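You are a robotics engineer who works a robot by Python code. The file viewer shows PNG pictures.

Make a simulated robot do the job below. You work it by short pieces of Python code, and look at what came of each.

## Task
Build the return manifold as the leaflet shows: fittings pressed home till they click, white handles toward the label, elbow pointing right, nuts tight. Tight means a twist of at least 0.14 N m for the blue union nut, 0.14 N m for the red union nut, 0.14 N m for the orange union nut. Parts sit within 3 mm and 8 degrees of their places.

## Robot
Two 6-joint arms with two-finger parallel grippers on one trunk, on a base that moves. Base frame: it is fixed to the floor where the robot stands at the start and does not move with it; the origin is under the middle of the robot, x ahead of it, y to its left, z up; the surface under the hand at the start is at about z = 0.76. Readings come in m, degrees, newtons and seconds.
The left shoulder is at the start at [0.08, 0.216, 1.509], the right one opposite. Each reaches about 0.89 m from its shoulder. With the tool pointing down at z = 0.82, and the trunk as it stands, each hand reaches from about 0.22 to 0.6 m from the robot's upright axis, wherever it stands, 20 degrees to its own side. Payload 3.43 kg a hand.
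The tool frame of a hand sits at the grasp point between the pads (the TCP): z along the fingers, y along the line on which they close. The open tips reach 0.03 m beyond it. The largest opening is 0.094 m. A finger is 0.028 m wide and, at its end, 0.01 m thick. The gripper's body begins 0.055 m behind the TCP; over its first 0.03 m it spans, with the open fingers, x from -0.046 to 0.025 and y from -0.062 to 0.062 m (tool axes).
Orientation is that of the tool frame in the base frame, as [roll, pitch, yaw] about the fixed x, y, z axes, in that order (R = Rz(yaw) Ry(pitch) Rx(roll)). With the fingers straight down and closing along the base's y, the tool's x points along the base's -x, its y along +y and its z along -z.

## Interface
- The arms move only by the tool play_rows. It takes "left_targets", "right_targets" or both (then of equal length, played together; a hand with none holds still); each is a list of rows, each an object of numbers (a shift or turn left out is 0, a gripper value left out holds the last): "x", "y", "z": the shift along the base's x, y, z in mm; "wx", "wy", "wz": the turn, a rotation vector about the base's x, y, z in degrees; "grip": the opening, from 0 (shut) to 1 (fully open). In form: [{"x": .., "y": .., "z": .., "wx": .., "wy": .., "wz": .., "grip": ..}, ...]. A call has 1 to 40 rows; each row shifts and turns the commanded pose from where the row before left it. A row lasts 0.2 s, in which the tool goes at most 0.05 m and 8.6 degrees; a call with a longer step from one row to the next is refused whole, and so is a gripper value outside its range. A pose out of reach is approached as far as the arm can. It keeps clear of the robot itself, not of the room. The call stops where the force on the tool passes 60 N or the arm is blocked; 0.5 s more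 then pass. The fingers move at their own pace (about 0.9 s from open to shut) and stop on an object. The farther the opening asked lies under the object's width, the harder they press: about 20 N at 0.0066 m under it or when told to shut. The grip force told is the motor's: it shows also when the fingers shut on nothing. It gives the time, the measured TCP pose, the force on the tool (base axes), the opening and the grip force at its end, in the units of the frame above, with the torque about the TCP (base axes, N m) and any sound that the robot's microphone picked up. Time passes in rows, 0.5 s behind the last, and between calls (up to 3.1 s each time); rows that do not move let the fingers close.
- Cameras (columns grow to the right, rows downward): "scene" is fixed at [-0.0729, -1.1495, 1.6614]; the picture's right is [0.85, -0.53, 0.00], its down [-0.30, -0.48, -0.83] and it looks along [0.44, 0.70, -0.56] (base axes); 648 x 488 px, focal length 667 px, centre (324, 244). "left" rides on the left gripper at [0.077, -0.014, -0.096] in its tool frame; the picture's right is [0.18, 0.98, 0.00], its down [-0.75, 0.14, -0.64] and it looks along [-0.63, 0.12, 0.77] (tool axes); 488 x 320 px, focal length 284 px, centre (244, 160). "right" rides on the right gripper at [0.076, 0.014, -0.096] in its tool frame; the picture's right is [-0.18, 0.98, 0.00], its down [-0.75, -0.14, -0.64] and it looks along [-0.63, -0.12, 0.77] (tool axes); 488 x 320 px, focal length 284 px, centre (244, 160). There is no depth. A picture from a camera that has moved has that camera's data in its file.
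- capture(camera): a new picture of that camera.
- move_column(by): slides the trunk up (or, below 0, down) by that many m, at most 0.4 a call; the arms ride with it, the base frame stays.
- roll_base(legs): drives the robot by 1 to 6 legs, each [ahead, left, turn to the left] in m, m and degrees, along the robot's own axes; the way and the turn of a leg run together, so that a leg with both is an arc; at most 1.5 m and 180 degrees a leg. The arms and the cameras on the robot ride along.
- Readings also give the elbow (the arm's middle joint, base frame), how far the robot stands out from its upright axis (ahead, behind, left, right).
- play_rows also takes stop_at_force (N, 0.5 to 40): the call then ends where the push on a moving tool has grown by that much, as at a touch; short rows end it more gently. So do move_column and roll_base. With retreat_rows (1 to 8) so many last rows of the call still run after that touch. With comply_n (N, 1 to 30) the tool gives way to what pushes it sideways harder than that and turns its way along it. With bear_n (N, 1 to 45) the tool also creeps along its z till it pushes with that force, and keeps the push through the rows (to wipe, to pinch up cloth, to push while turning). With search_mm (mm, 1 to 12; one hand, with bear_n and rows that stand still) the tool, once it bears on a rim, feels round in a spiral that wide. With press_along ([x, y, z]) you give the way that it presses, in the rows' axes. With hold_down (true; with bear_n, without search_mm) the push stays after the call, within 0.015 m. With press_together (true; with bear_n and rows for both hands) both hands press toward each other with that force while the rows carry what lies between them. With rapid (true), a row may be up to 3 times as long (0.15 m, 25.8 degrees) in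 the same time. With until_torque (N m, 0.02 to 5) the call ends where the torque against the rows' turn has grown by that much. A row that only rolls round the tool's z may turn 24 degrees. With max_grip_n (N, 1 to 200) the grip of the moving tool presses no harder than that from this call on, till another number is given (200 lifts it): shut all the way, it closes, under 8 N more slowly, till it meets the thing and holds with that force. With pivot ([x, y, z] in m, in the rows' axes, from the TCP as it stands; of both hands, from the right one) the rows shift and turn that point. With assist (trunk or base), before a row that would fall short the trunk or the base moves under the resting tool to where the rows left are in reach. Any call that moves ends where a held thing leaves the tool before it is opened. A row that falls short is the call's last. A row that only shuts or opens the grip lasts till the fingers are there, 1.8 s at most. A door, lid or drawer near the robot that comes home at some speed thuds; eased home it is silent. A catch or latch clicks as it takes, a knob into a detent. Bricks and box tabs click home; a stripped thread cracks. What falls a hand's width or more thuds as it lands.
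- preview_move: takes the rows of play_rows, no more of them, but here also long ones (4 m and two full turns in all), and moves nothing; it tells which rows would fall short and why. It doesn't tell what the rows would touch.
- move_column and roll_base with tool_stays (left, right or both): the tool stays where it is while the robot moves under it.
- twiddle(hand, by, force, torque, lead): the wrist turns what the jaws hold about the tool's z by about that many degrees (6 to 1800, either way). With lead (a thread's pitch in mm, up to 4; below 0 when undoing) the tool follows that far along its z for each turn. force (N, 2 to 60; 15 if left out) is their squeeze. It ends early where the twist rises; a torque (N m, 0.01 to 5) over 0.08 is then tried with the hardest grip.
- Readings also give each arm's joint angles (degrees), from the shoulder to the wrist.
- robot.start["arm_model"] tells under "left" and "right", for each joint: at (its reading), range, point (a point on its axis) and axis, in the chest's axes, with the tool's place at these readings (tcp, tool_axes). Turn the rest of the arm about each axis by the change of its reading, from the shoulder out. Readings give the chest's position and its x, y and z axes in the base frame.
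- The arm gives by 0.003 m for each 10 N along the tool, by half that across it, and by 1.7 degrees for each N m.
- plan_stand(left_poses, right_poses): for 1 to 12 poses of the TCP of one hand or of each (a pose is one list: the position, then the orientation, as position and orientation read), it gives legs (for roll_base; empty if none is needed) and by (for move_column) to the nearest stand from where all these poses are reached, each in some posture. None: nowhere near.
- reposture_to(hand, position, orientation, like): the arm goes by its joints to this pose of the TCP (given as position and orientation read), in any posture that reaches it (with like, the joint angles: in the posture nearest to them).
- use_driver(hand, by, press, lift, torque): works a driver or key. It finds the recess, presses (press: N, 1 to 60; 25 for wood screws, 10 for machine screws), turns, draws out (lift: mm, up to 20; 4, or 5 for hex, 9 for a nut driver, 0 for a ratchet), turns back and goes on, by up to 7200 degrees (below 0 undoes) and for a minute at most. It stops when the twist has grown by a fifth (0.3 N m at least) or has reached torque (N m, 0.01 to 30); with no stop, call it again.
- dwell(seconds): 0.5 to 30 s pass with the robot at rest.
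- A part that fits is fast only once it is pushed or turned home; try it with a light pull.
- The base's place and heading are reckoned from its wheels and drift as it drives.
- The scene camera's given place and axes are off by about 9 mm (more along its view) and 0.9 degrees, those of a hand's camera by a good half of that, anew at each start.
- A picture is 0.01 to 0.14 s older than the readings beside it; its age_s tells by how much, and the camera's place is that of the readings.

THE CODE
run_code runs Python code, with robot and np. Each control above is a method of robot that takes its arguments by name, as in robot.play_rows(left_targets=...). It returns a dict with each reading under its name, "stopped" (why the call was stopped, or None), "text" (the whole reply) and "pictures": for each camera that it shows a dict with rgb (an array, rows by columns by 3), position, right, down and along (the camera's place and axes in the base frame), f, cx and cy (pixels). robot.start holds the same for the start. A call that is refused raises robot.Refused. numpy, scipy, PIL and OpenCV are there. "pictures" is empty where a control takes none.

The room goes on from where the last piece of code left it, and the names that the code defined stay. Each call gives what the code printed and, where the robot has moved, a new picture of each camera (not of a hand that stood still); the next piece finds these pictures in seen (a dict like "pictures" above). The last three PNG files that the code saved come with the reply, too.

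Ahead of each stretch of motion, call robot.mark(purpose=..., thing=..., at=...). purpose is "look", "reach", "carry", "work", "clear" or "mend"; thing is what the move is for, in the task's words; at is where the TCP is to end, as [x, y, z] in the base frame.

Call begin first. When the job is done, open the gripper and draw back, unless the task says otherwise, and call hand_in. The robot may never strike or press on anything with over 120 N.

Request:
begin()

```text
The code runs in /workdir/runs/start0.
clock: 0.0
left_position: [0.3876, 0.0448, 1.0449]
left_orientation: [-179.9, 0.0, 180.0]
left_force: [0.1, 0.3, 0.6]
left_ft_torque: [0.02, -0.02, 0.02]
left_opening: 0.0941
left_grip_force: 0.0
left_joint angles: [-29.1, 1.8, 0.0, 113.6, 0.0, -115.2, 29.1]
left_elbow: [0.123, 0.1922, 1.148]
right_position: [0.4215, -0.2477, 1.0068]
right_orientation: [179.9, 0.0, 180.0]
right_force: [1.1, 0.2, 0.7]
right_ft_torque: [-0.03, -0.02, -0.01]
right_opening: 0.094
right_grip_force: 0.1
right_joint angles: [5.3, -1.2, 0.0, 110.0, 0.0, -108.8, -5.3]
right_elbow: [0.1084, -0.2194, 1.1458]
trunk travel left (down, up): [-0.84, 0.0]
robot x, y, heading: [-0.0041, -0.0009, 0.0]
stands out: [0.466, 0.332, 0.311, 0.31]
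chest position: [-0.0005, 0.0, 1.5072]
chest axes: [[1.0, 0.0, -0.0002], [0.0, 1.0, 0.0], [0.0002, 0.0, 1.0]]
at 0 s; pictures: scene, right, left
```

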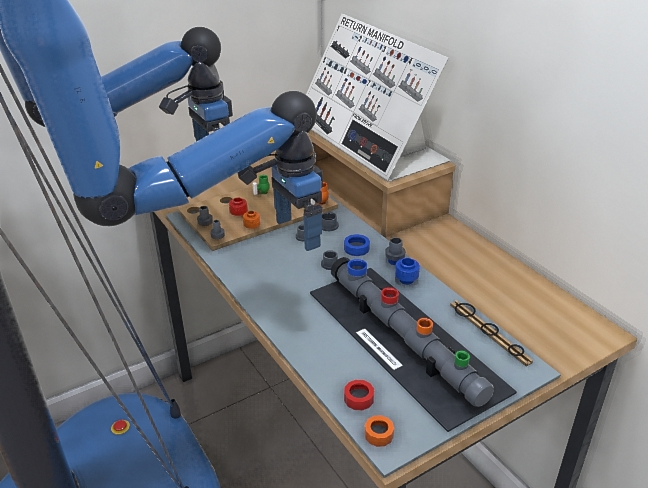

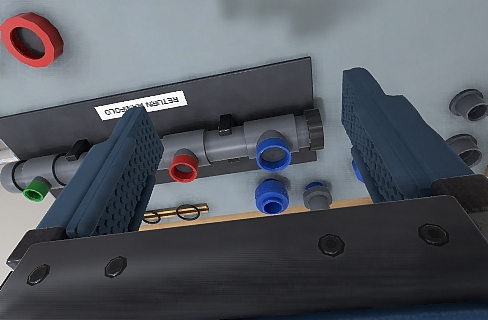

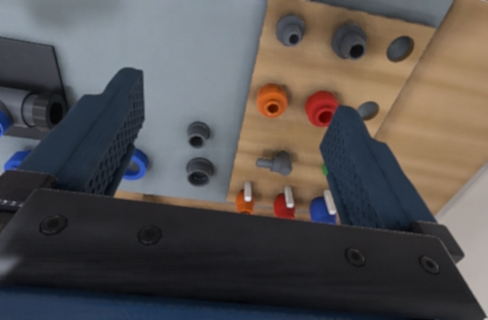

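```python
from PIL import Image
import cv2
print(robot.start.keys())
p=robot.start['pictures']
for k,v in p.items():
    print(k,{a:(b if a!='rgb' else b.shape) for a,b in v.items()})
def save(im,name,box=None,s=3):
    if box is not None:
        im=im[box[1]:box[3],box[0]:box[2]]
    im=cv2.resize(im,None,fx=s,fy=s,interpolation=cv2.INTER_CUBIC)
    Image.fromarray(im).save(name)
sc=p['scene']['rgb']
save(sc,'a.png',(295,5,460,190),6)
save(sc,'b.png',(165,150,435,310),5)
save(sc,'c.png',(300,230,570,460),4)
print(robot.start['arm_model'])
```

```text
dict_keys(['stopped', 'text', 'clock', 'left_position', 'left_orientation', 'left_force', 'left_ft_torque', 'left_opening', 'left_grip_force', 'left_joint angles', 'left_elbow', 'right_position', 'right_orientation', 'right_force', 'right_ft_torque', 'right_opening', 'right_grip_force', 'right_joint angles', 'right_elbow', 'trunk travel left (down, up)', 'robot x, y, heading', 'stands out', 'chest position', 'chest axes', 'pictures', 'arm_model'])
scene {'position': array([-0.0729, -1.1495,  1.6614]), 'right': array([ 0.8477, -0.5305,  0.    ]), 'down': array([-0.2993, -0.4783, -0.8256]), 'along': array([ 0.438 ,  0.6999, -0.5642]), 'f': 667.0, 'cx': 324.0, 'cy': 244.0, 'age_s': 0.084, 'rgb': (488, 648, 3)}
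right {'position': array([ 0.3439, -0.2325,  1.1036]), 'right': array([0.1841, 0.9829, 0.002 ]), 'down': array([ 0.7533, -0.1424,  0.642 ]), 'along': array([ 0.6314, -0.1168, -0.7666]), 'f': 284.5, 'cx': 244.0, 'cy': 160.0, 'age_s': 0.015, 'rgb': (320, 488, 3)}
left {'position': array([0.311 , 0.0304, 1.1414]), 'right': array([-1.848e-01,  9.828e-01,  1.000e-04]), 'down': array([0.7533, 0.1416, 0.6423]), 'along': array([ 0.6312,  0.1188, -0.7664]), 'f': 284.5, 'cx': 244.0, 'cy': 160.0, 'age_s': 0.026, 'rgb': (320, 488, 3)}
{'left': {'at': [-29.05, 1.76, 0.0, 113.55, 0.0, -115.17, 29.05], 'range': [[-107.0, 107.0], [-66.0, 124.0], [0.0, 0.0], [2.0, 147.0], [-164.0, 164.0], [-115.0, 115.0], [-172.0, 172.0]], 'point': [[0.0797, 0.2157, 0.1021], [0.0798, 0.2157, 0.0002], [0.0827, 0.2141, -0.1085], [0.1219, 0.1923, -0.3609], [0.216, 0.14, -0.3509], [0.3867, 0.0452, -0.2585], [0.3868, 0.0451, -0.3285]], 'axis': [[-0.0002, 0.0, 1.0], [-0.4856, -0.8742, 0.0], [0.0, 0.0, 0.0], [-0.4856, -0.8742, 0.0], [-0.7902, 0.439, -0.4277], [-0.4856, -0.8742, -0.0001], [-0.0024, 0.0012, 1.0]], 'slides': [False, False, False, False, False, False, False], 'tcp': [0.3871, 0.045, -0.4635], 'tool_axes': [[-1.0, 0.0, -0.0024], [0.0, 1.0, -0.0012], [0.0024, -0.0012, -1.0]]}, 'right': {'at': [5.35, -1.24, 0.0, 110.01, 0.0, -108.77, -5.35], 'range': [[-107.0, 107.0], [-66.0, 124.0], [0.0, 0.0], [2.0, 147.0], [-164.0, 164.0], [-115.0, 115.0], [-172.0, 172.0]], 'point': [[0.0797, -0.2156, 0.1021], [0.0798, -0.2156, 0.0002], [0.0774, -0.2154, -0.1085], [0.1089, -0.2183, -0.3629], [0.2165, -0.2284, -0.3652], [0.4201, -0.2475, -0.2957], [0.4201, -0.2475, -0.3657]], 'axis': [[0.0002, 0.0, -1.0], [-0.0932, -0.9956, 0.0], [0.0, 0.0, 0.0], [-0.0932, -0.9956, 0.0], [0.9427, -0.0883, 0.3219], [-0.0933, -0.9956,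 0.0001], [0.0001, -0.0001, -1.0]], 'slides': [False, False, False, False, False, False, False], 'tcp': [0.4201, -0.2475, -0.5007], 'tool_axes': [[-1.0, 0.0001, -0.0001], [0.0001, 1.0, -0.0001], [0.0001, -0.0001, -1.0]]}}
at 0 s; pictures: a.png, b.png, c.png
```

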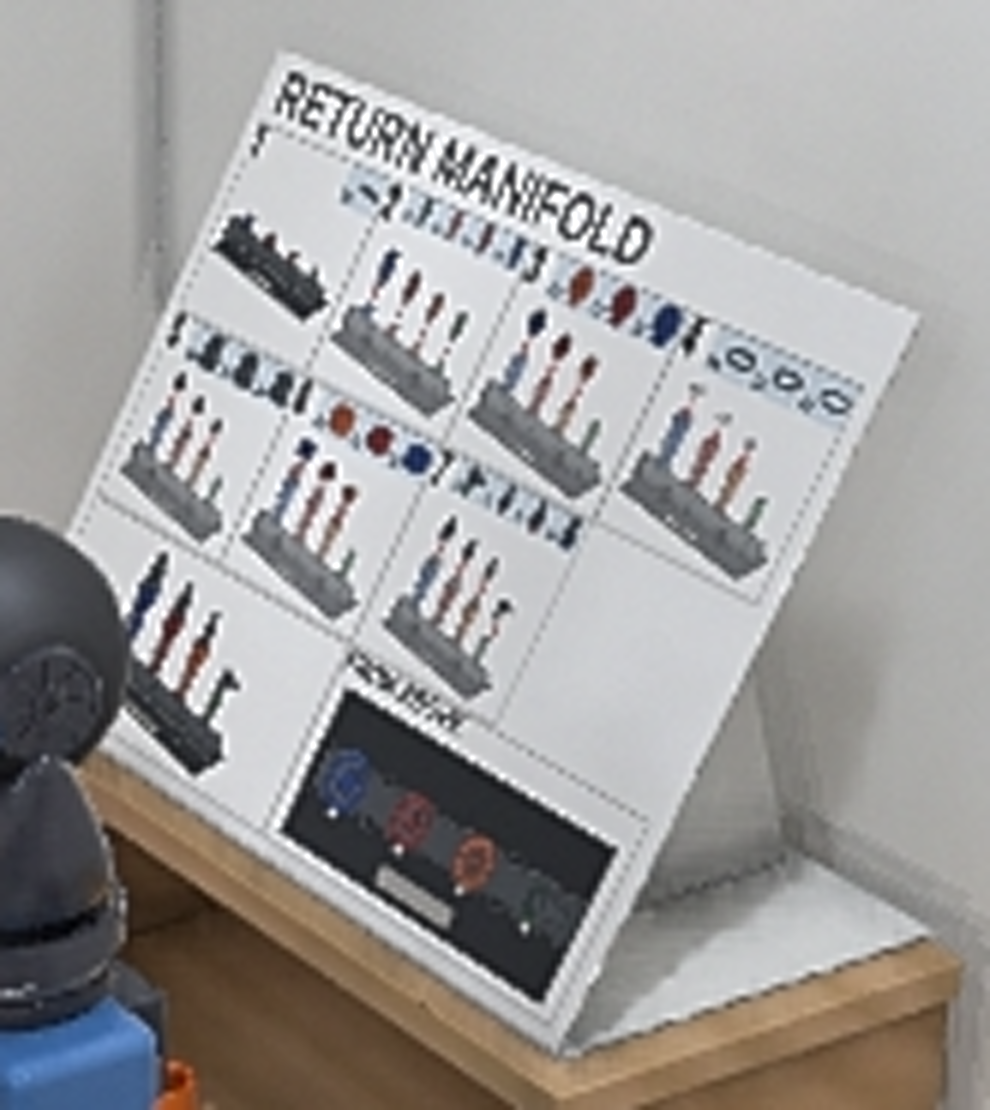

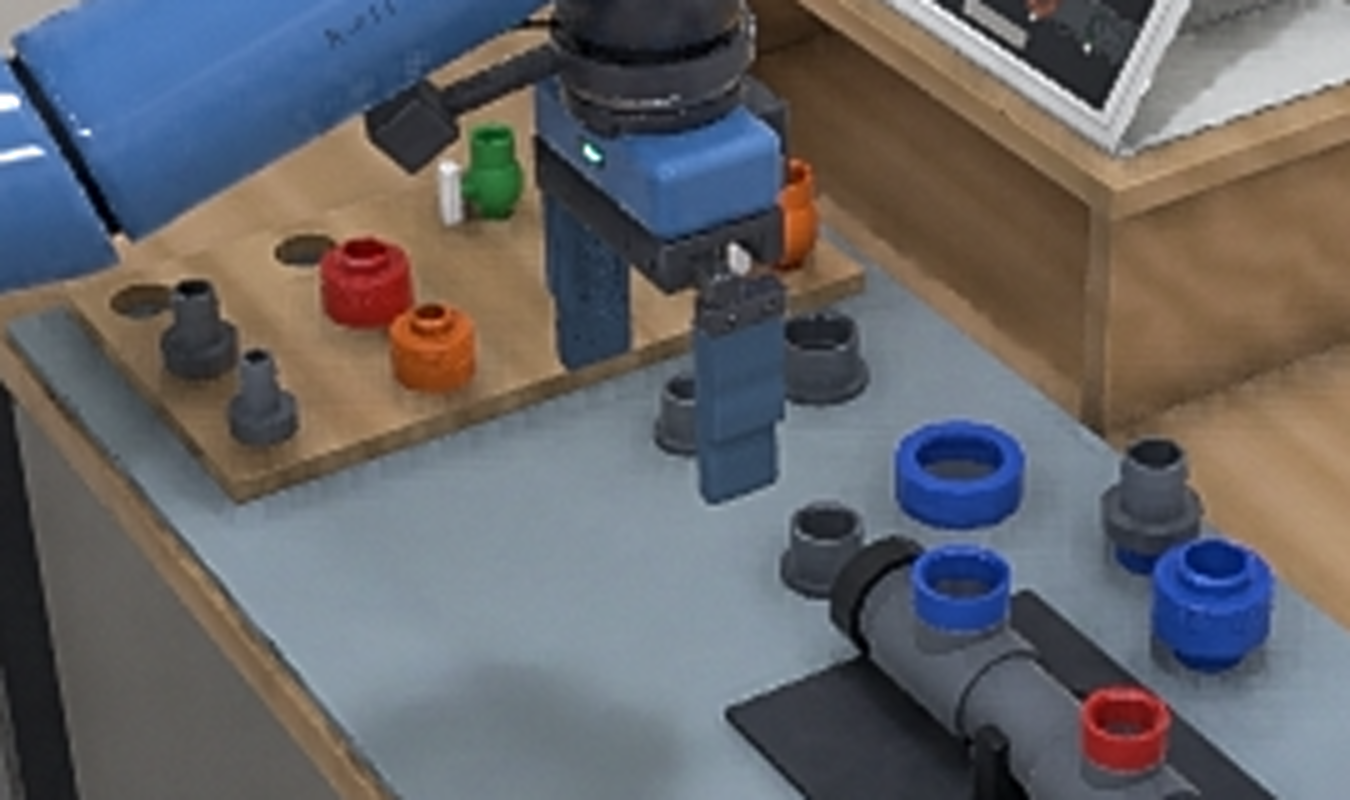

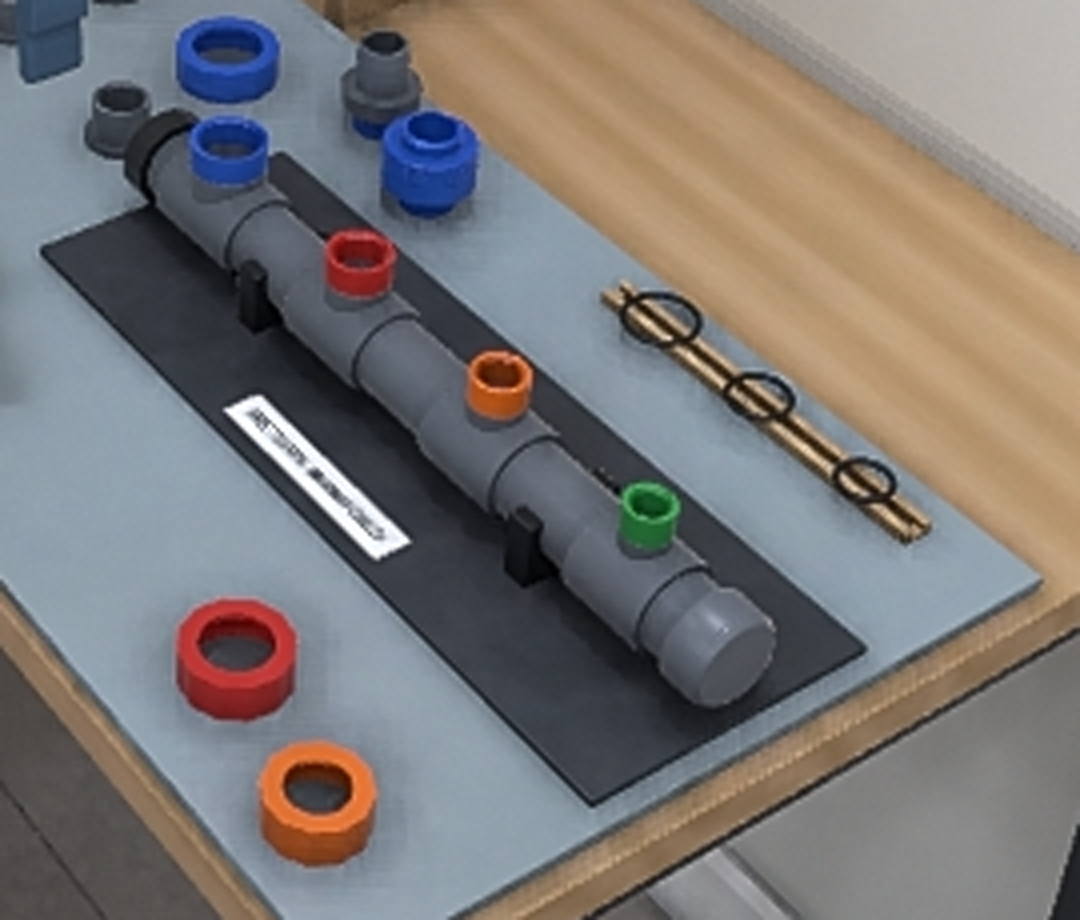

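```python
def cap(cam,n=1):
    ims=[]
    for i in range(n):
        r=robot.capture(camera=cam)
        P=r['pictures'][cam]
        ims.append(P['rgb'].astype(np.float32))
    P=dict(P); P['rgb']=np.clip(np.mean(ims,0),0,255).round().astype(np.uint8)
    return P
import time
t=time.time()
S0=cap('scene',12); L0=cap('left',8); R0=cap('right',8)
print(time.time()-t)
r=robot.capture(camera='scene'); print(r['text'])
src=np.float32([[341,13],[448,57],[389,180],[287,118]])
dst=np.float32([[0,0],[1100,0],[1100,1100],[0,1100]])
H=cv2.getPerspectiveTransform(src,dst)
Image.fromarray(cv2.warpPerspective(S0['rgb'],H,(1100,1100),flags=cv2.INTER_CUBIC)).save('a.png')
save(L0['rgb'],'b.png',None,3)
save(R0['rgb'],'c.png',None,3)
```

```text
20.21212649345398
taken
at 0 s; pictures: a.png, b.png, c.png
```

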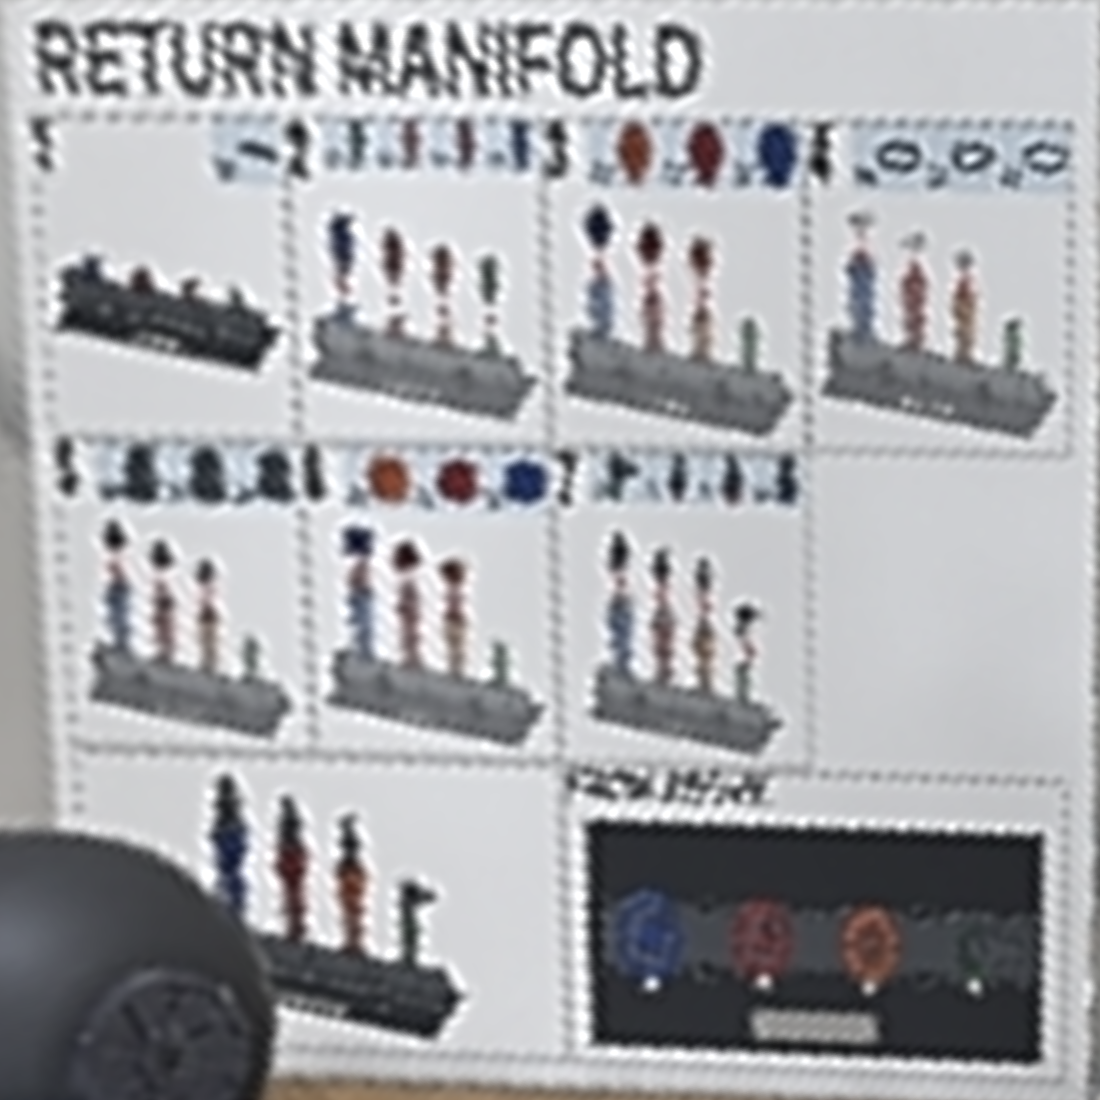

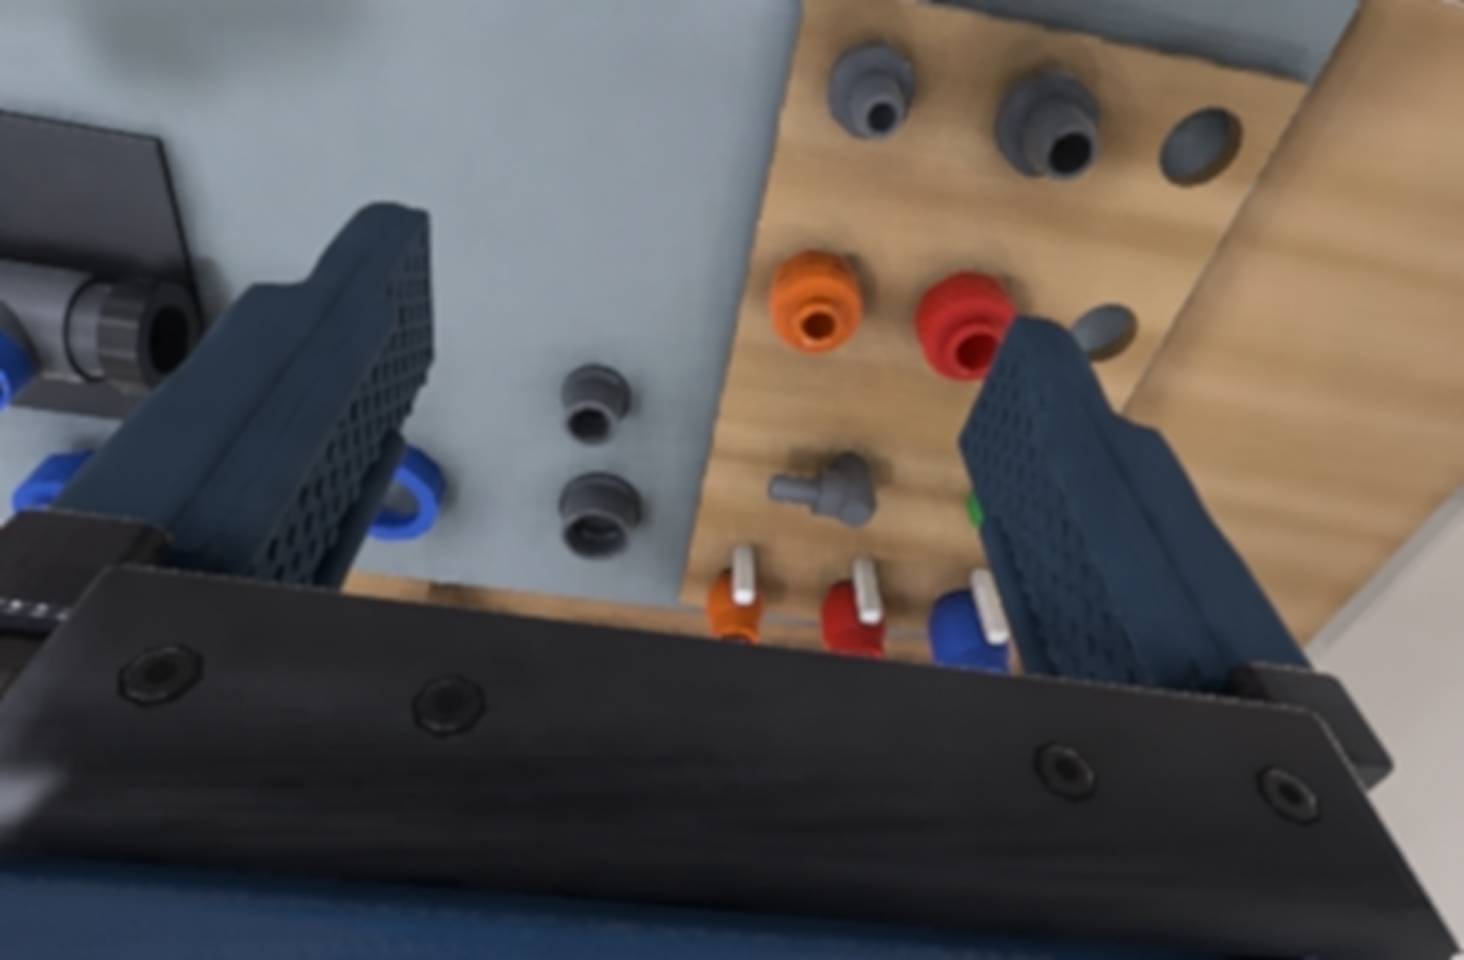

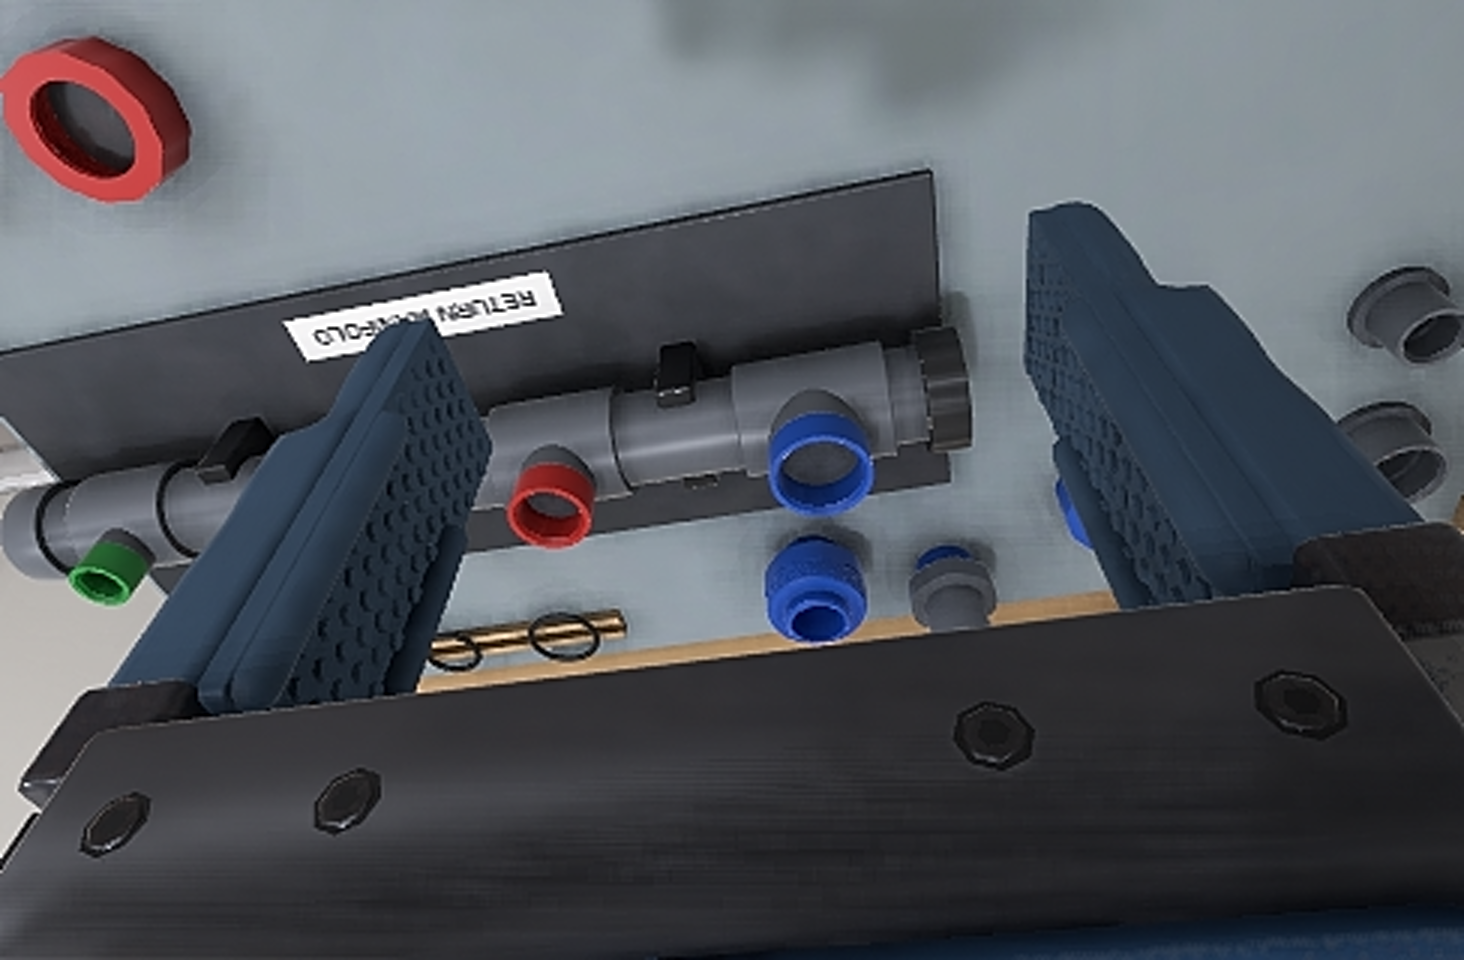

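```python
def ray(P,u,v):
    d=P['along']+P['right']*(u-P['cx'])/P['f']+P['down']*(v-P['cy'])/P['f']
    return np.array(P['position'],float),d/np.linalg.norm(d)
def onz(P,u,v,z):
    o,d=ray(P,u,v); return o+d*(z-o[2])/d[2]
def proj(P,X):
    X=np.asarray(X,float); d=X-P['position']
    w=d@P['along']
    return np.stack([P['cx']+P['f']*(d@P['right'])/w,P['cy']+P['f']*(d@P['down'])/w],-1)
def tri(*obs):
    A=np.zeros((3,3));b=np.zeros(3);rs=[]
    for P,u,v in obs:
        o,d=ray(P,u,v);M=np.eye(3)-np.outer(d,d);A+=M;b+=M@o;rs.append((o,M))
    X=np.linalg.solve(A,b)
    return X.round(4),[round(float(np.linalg.norm(M@(X-o))),4) for o,M in rs]
np.set_printoptions(suppress=True,precision=4,linewidth=150)
c=lambda x,y:(300+x/4,230+y/4)
b=lambda x,y:(165+x/5,150+y/5)
t3=lambda x,y:(x/3,y/3)
print('blue port',tri((S0,*c(230,138)),(R0,*t3(822,473))))
print('red port',tri((S0,*c(360,251)),(R0,*t3(550,514))))
print('green port',tri((S0,*c(650,502)),(R0,*t3(98,582))))
print('plate corner',tri((S0,*c(40,248)),(R0,*t3(932,171)),(L0,*t3(160,138))))
print('blue body top',tri((S0,*c(431,127)),(R0,*t3(817,618))))
print('red nut top',tri((S0,*c(237,641)),(R0,*t3(80,126))))
print('oring big',tri((S0,*c(661,318)),(R0,*t3(563,637))))
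print('oring mid',tri((S0,*c(759,396)),(R0,*t3(450,650))))
print('orange body top',tri((S0,*b(432,313)),(L0,*t3(819,325))))
print('red body top',tri((S0,*b(366,248)),(L0,*t3(978,350))))
print('tail small top',tri((S0,*b(257,355)),(L0,*t3(881,117))))
print('tail mid top',tri((S0,*b(193,290)),(L0,*t3(1070,152))))
print('end big top',tri((S0,*b(821,327)),(L0,*t3(596,535)),(R0,*t3(1410,470))))
print('end small top',tri((S0,*b(685,385)),(L0,*t3(591,423)),(R0,*t3(1432,338))))
for n,px in dict(leaf_tl=(341,13),leaf_tr=(448,57),leaf_br=(389,180)).items():
    print(n,[onz(S0,*px,z) for z in (0.86,0.9,1.0,1.1,1.2)])
for n,px in dict(mat1=(559,375),mat2=(386,473),mat3=(166,216),table1=(636,341),table2=(388,486),shelf_bot=(387,240),shelf_bot2=(452,215)).items():
    print(n,onz(S0,*px,0.76))
```

```text
blue port (array([ 0.5749, -0.2365,  0.839 ]), [0.0076, 0.0076])
red port (array([ 0.5729, -0.3514,  0.8426]), [0.0076, 0.0076])
green port (array([ 0.5723, -0.561 ,  0.8456]), [0.0078, 0.0078])
plate corner (array([ 0.4821, -0.1838,  0.7725]), [0.0126, 0.0077, 0.0074])
blue body top (array([ 0.7005, -0.2507,  0.8063]), [0.0069, 0.0069])
red nut top (array([ 0.407 , -0.4844,  0.7869]), [0.0088, 0.0088])
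oring big (array([ 0.7305, -0.4076,  0.7703]), [0.0066, 0.0066])
oring mid (array([ 0.7292, -0.4798,  0.7713]), [0.0072, 0.0072])
orange body top (array([0.4962, 0.1017, 0.8156]), [0.0086, 0.0086])
red body top (array([0.496 , 0.1746, 0.8153]), [0.0091, 0.0091])
tail small top (array([0.4034, 0.0984, 0.8274]), [0.0082, 0.0082])
tail mid top (array([0.4021, 0.1693, 0.8274]), [0.008, 0.008])
end big top (array([0.6578, 0.0214, 0.7966]), [0.0153, 0.0084, 0.0135])
end small top (array([0.5781, 0.0099, 0.7986]), [0.0115, 0.0068, 0.0081])
leaf_tl [array([1.5492, 1.3043, 0.86  ]), array([1.4683, 1.1818, 0.9   ]), array([1.2659, 0.8756, 1.    ]), array([1.0634, 0.5694, 1.1   ]), array([0.861 , 0.2632, 1.2   ])]
leaf_tr [array([1.5637, 0.6217, 0.86  ]), array([1.482 , 0.5333, 0.9   ]), array([1.2778, 0.3123, 1.    ]), array([1.0736, 0.0912, 1.1   ]), array([ 0.8694, -0.1298,  1.2   ])]
leaf_br [array([ 0.8348, -0.0026,  0.86  ]), array([ 0.7895, -0.0598,  0.9   ]), array([ 0.6763, -0.2029,  1.    ]), array([ 0.563, -0.346,  1.1  ]), array([ 0.4497, -0.4892,  1.2   ])]
mat1 [ 0.7684 -0.6295  0.76  ]
mat2 [ 0.3674 -0.6323  0.76  ]
mat3 [0.3522 0.29   0.76  ]
table1 [ 0.9691 -0.646   0.76  ]
table2 [ 0.3558 -0.6533  0.76  ]
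shelf_bot [ 0.765  -0.0975  0.76  ]
shelf_bot2 [ 0.9742 -0.0935  0.76  ]
at 0 s; pictures: none, as the robot has not moved
```

```python
from scipy.spatial.transform import Rotation as Rot
from PIL import ImageDraw
def Rm(o): return Rot.from_euler('xyz',o,degrees=True).as_matrix()
def zoom(im,box,s,name=None,gain=1.0,gamma=1.0,pts=None,curves=None,grid=10):
    x0,y0,x1,y1=box
    c_=im[y0:y1,x0:x1].astype(np.float32)/255
    c_=np.clip((c_*gain),0,1)**gamma
    z=cv2.resize((c_*255).astype(np.uint8),None,fx=s,fy=s,interpolation=cv2.INTER_CUBIC)
    I=Image.fromarray(z);D=ImageDraw.Draw(I)
    if grid:
        for x in range((x0//grid+1)*grid,x1,grid):
            D.line([((x-x0)*s,0),((x-x0)*s,8)],fill=(255,255,0));D.text(((x-x0)*s+2,8),str(x),fill=(255,255,0))
        for y in range((y0//grid+1)*grid,y1,grid):
            D.line([(0,(y-y0)*s),(8,(y-y0)*s)],fill=(255,255,0));D.text((10,(y-y0)*s-5),str(y),fill=(255,255,0))
    if pts is not None:
        for u,v in pts:
            X,Y=(u-x0)*s,(v-y0)*s
            D.line([(X-5,Y),(X+5,Y)],fill=(0,255,0));D.line([(X,Y-5),(X,Y+5)],fill=(0,255,0))
    if curves is not None:
        for cu in curves:
            for u,v in cu:
                X,Y=(u-x0)*s,(v-y0)*s
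                D.ellipse([X-1,Y-1,X+1,Y+1],fill=(0,255,0))
    if name: I.save(name)
    return I
Rt=Rm(robot.start['right_orientation']);Tt=np.array(robot.start['right_position'])
print('cam in tool',Rt.T@(R0['position']-Tt),Rt.T@R0['right'],Rt.T@R0['down'],Rt.T@R0['along'])
pts=[proj(R0,Tt+Rt@np.array([sx*0.014,sy*(0.047+dy),z])) for sx in(-1,1) for sy in (-1,1) for z,dy in ((0.03,0),(0.03,0.01),(0,0))]
zoom(R0['rgb'],(20,90,190,260),7,'a.png',gain=1.5,gamma=0.7,pts=pts)
zoom(R0['rgb'],(325,55,488,225),7,'b.png',gain=1.5,gamma=0.7,pts=pts)
for n,px,z in [('hole1',(1200,146),.775),('hole2',(1103,332),.775),('elbow',(850,490),.80),('oV',(735,610),.80),('rV',(853,620),.80),('bV',(970,630),.805),('tray far',(681,602),.775),('gV',(985,505),.8)]:
    print(n,onz(L0,*t3(*px),z))
print('green valve',onz(S0,*b(495,175),0.80))
```

```text
cam in tool [ 0.0776  0.0154 -0.0968] [-0.1841  0.9829 -0.0003] [-0.7533 -0.1413 -0.6422] [-0.6314 -0.1181  0.7664]
hole1 [0.3956 0.2472 0.775 ]
hole2 [0.4864 0.2481 0.775 ]
elbow [0.5874 0.1457 0.8   ]
oV [0.6916 0.1038 0.8   ]
rV [0.6873 0.1757 0.8   ]
bV [0.6775 0.2454 0.805 ]
tray far [0.7183 0.074  0.775 ]
gV [0.5843 0.2196 0.8   ]
green valve [0.6079 0.2359 0.8   ]
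at 0 s; pictures: a.png, b.png
```

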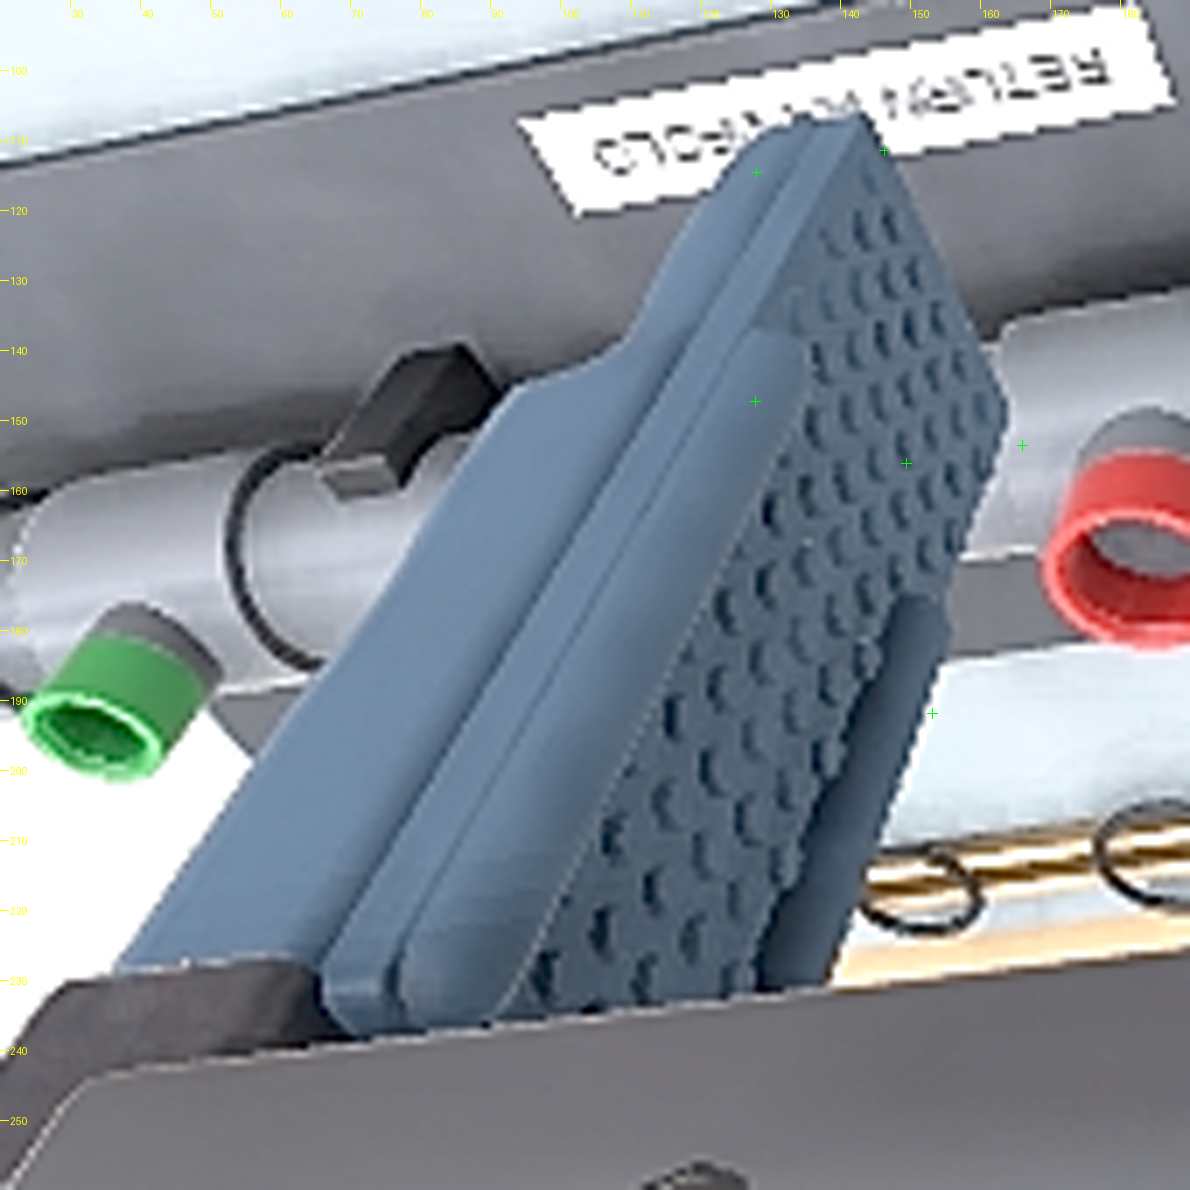

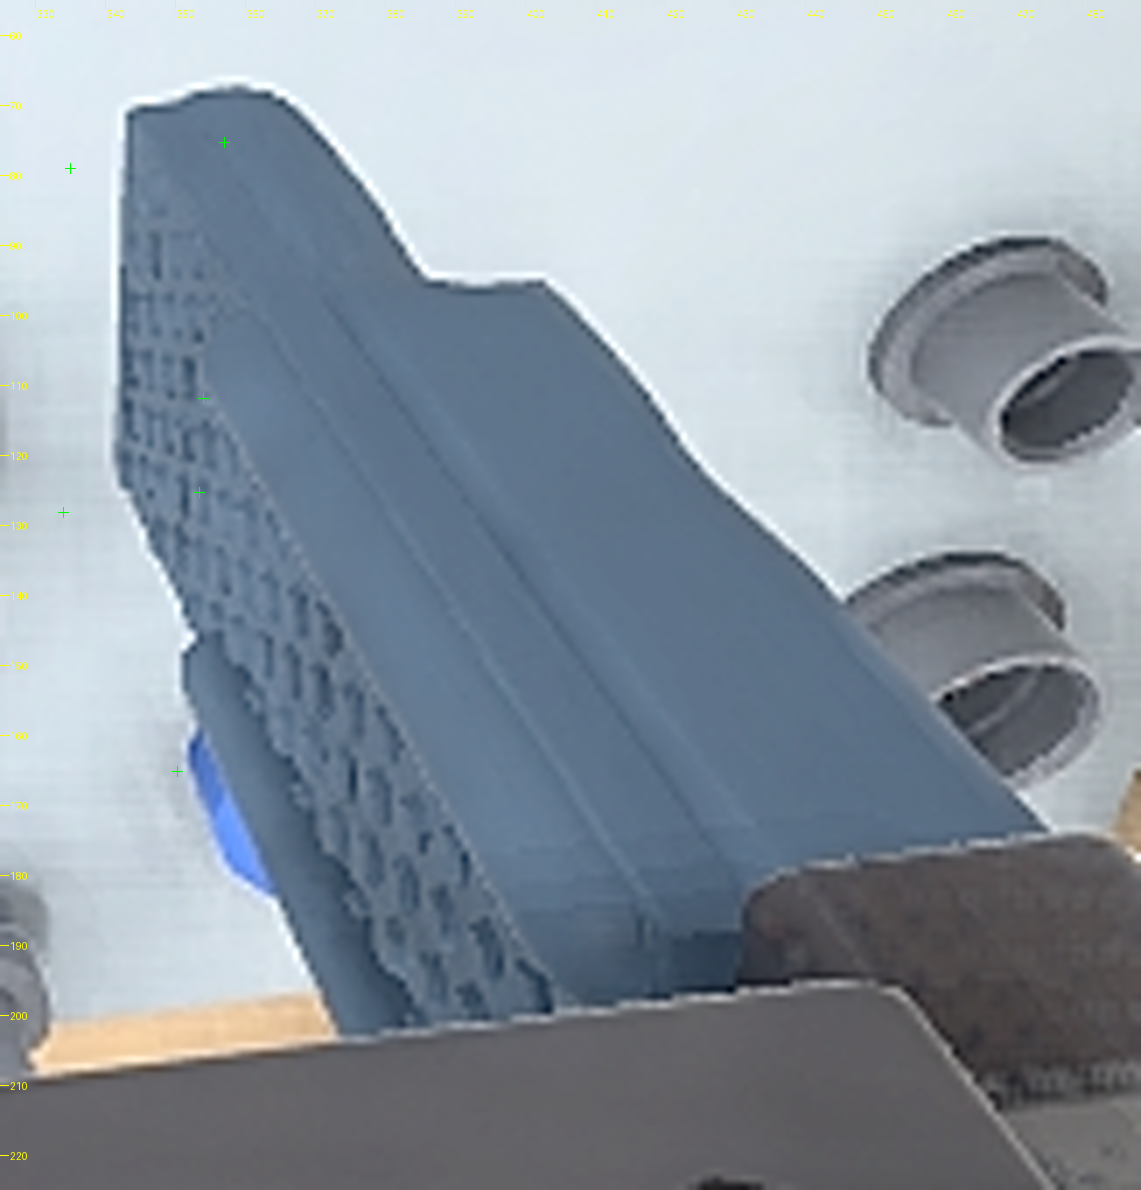

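```python
zoom(S0['rgb'],(0,170,330,488),4,'a.png',gain=1.3,gamma=0.7,grid=20)
zoom(S0['rgb'],(330,300,648,488),4,'b.png',gain=1.3,gamma=0.7,grid=20)
for n,px,z in [('leg foot',(186,380),0),('wall base',(100,403),0),('wall base2',(215,358),0),('table FL',(152,210),0.76),('base rim',(218,488),0.3),('base rim',(190,425),0.3),('base rim',(140,393),0.3),('base rim',(80,410),0.3),('anchor',(175,415),0.3),('back wall',(500,480),0)]:
    print(n,onz(S0,*px,z))
```

```text
leg foot [ 0.3843  0.4656 -0.    ]
wall base [0.106  0.5185 0.    ]
wall base2 [0.512  0.5108 0.    ]
table FL [0.3322 0.3371 0.76  ]
base rim [ 0.2317 -0.192   0.3   ]
base rim [0.2492 0.0192 0.3   ]
base rim [0.1768 0.1951 0.3   ]
base rim [0.0216 0.2212 0.3   ]
anchor [0.2287 0.0714 0.3   ]
back wall [ 1.0054 -0.3915 -0.    ]
at 0 s; pictures: a.png, b.png
```

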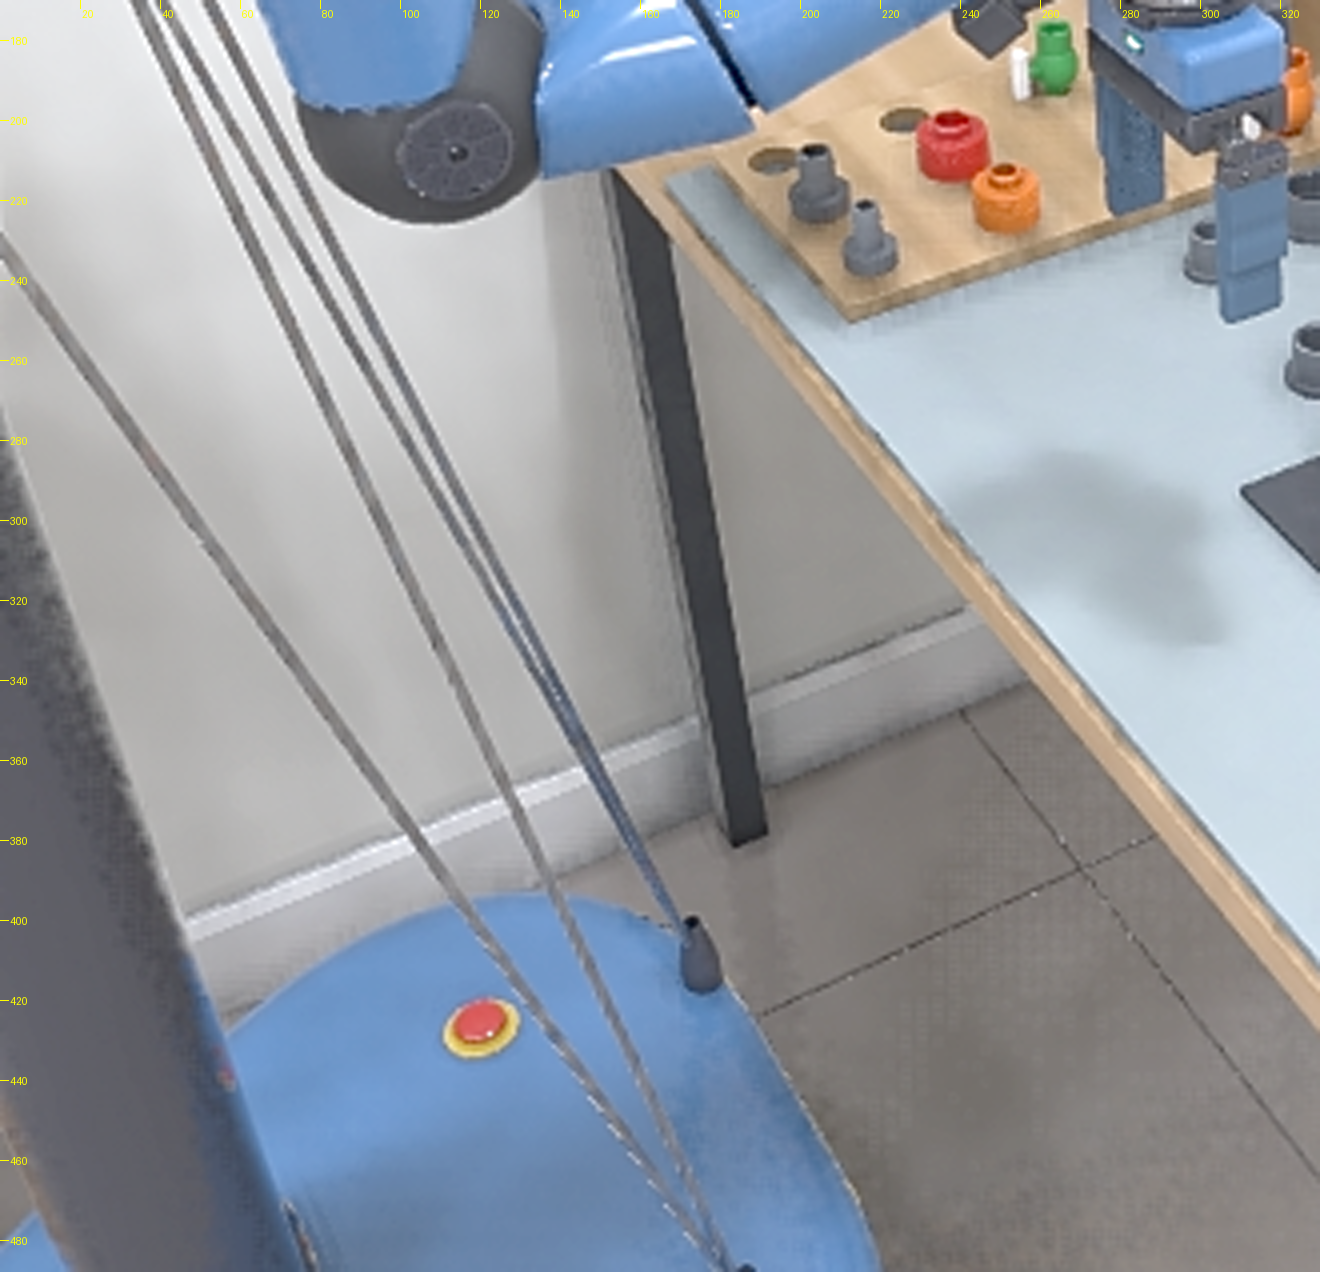

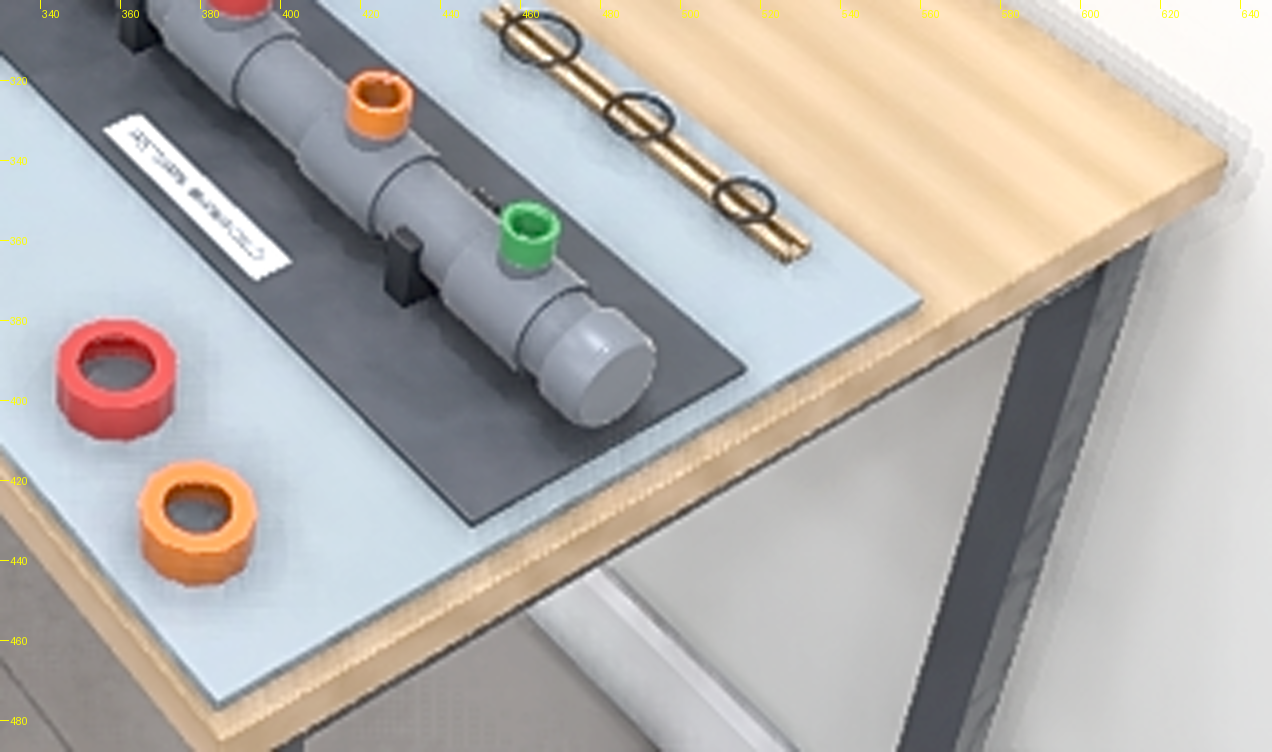

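```python
print('table left edge',onz(L0,*t3(1310,645),0.76),onz(L0,*t3(1464,465),0.76))
def ony(P,u,v,y):
    o,d=ray(P,u,v); return o+d*(y-o[1])/d[1]
for px in [(172,400),(140,340),(100,265),(52,170)]:
    print([ony(S0,*px,y) for y in (0.07,0.0)])
B=np.array([0.19,0.06,0])
def rel(p): return list(np.array(p)-B)+[180,0,180]
for name,ps in dict(valves=[(0.69,0.245,0.83),(0.59,0.245,0.83),(0.575,-0.237,0.93),(0.575,-0.56,0.88)],
                    ring=[(0.73,-0.55,0.795)],tails=[(0.40,0.17,0.82),(0.575,-0.237,1.03)]).items():
    r=robot.plan_stand(right_poses=[rel(p) for p in ps]); print(name,r['text'])
r=robot.preview_move(left_targets=[dict(x=-140,y=260,z=10)]);print(r['text'])
r=robot.preview_move(right_targets=[dict(x=0,y=300,z=0)]);print(r['text'])
print(r.keys())
```

```text
table left edge [0.6981 0.5125 0.76  ] [0.5364 0.5009 0.76  ]
[array([0.2278, 0.07  , 0.3587]), array([0.2106, 0.    , 0.4335])]
[array([0.1798, 0.07  , 0.5899]), array([0.1653, 0.    , 0.6514])]
[array([0.1304, 0.07  , 0.8274]), array([0.1188, 0.    , 0.8753])]
[array([0.085 , 0.07  , 1.0668]), array([0.076 , 0.    , 1.1009])]
valves legs: None
by: None
ring legs: [[0.075, -0.075, 0.0]]
by: -0.3
tails legs: [[0.0, 0.15, 0.0]]
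by: 0.0
left hand would fall short: row 1 (row 1: joint 5 at its end (1 is at the shoulder); short by 0.259 m and 0.0 degrees; no clear posture reaches the last pose from here; it does with the base 0.0 m ahead and 0.1 to the left; it does with the tool turned by [15.0, 0.0, 0.0] degrees about the base axes; with assist the robot looks for a place from which the rows are in reach)
right hand would fall short: row 1 (row 1: the arm would meet the other arm; short by 0.096 m and 0.0 degrees; no clear posture reaches the last pose from here; it does with the base 0.0 m ahead and 0.1 to the left; it does with the tool turned by [21.0, 21.0, 0.0] degrees about the base axes; with assist the robot looks for a place from which the rows are in reach)
dict_keys(['stopped', 'text', 'right hand would fall short', 'pictures'])
at 0 s; pictures: scene
```

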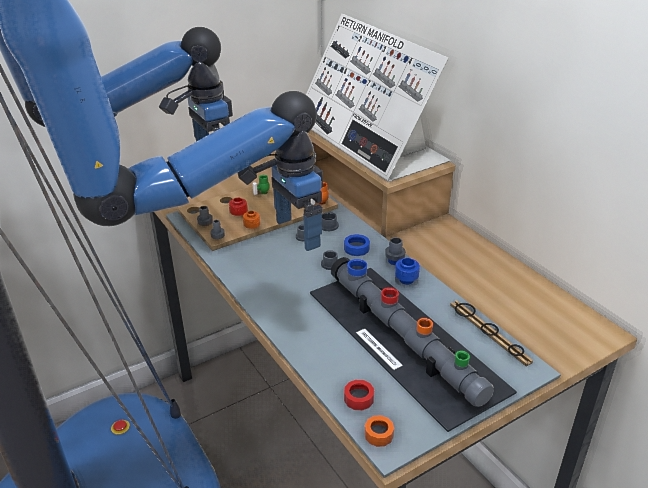

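```python
def Rz(a): return Rot.from_euler('z',a,degrees=True).as_matrix()
B=np.array([0.125,0.0,0]);TH=25
L0p=np.array(robot.start['left_position']);R0p=np.array(robot.start['right_position'])
def prev(p,dz,lp,lyaw=0,yaw=0):
    q=Rz(-TH)@(np.array(p)-B)+np.array([0,0,dz])
    d=(q-R0p)*1000; l=(np.array(lp)-L0p)*1000
    r=robot.preview_move(left_targets=[dict(x=l[0],y=l[1],z=l[2],wz=lyaw),dict()],right_targets=[dict(),dict(x=d[0],y=d[1],z=d[2],wz=-TH+yaw)])
    return r['text'][:230]
lp=(0.27,0.29,1.03)
print('left hand abs',B+Rz(TH)@np.array(lp))
for n,p,dz in [('blue valve',(0.69,0.245,0.83),.1),('blue valve hi',(0.69,0.245,0.92),.1),('green valve',(0.59,0.245,0.83),.1),('blue port',(0.575,-0.237,0.93),.1),('green port',(0.575,-0.56,0.88),.1),
   ('ring s',(0.73,-0.55,0.795),.15),('ring s',(0.73,-0.55,0.795),.1),('ring l',(0.73,-0.41,0.795),.07),('ring put',(0.575,-0.237,0.97),.07),('tail',(0.40,0.17,0.82),0),('tail put',(0.575,-0.237,1.03),0),('nut',(0.39,-0.57,0.80),0),('body',(0.496,0.175,0.82),0.07)]:
    print(n,prev(p,dz,lp,lyaw=20))
```

```text
left hand abs [0.2471 0.3769 1.03  ]
blue valve every row is in reach
blue valve hi every row is in reach
green valve every row is in reach
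blue port every row is in reach
green port every row is in reach
ring s right hand would fall short: row 2 (row 2: the arm is stretched; short by 0.006 m and 0.0 degrees; the last pose is in reach with the trunk moved by -0.15 m; with assist the robot looks for a place from which the rows are in reach
ring s right hand would fall short: row 2 (row 2: the arm is stretched; short by 0.041 m and 2.0 degrees; the last pose is in reach with the trunk moved by -0.2 m; with assist the robot looks for a place from which the rows are in reach)
ring l every row is in reach
ring put every row is in reach
tail every row is in reach
tail put every row is in reach
nut right hand would fall short: row 2 (row 2: the arm would meet the robot's body; short by 0.414 m and 17.0 degrees; another posture of the arm reaches the last pose; with assist the robot looks for a place from which the rows are i
body every row is in reach
at 0 s; pictures: scene
```

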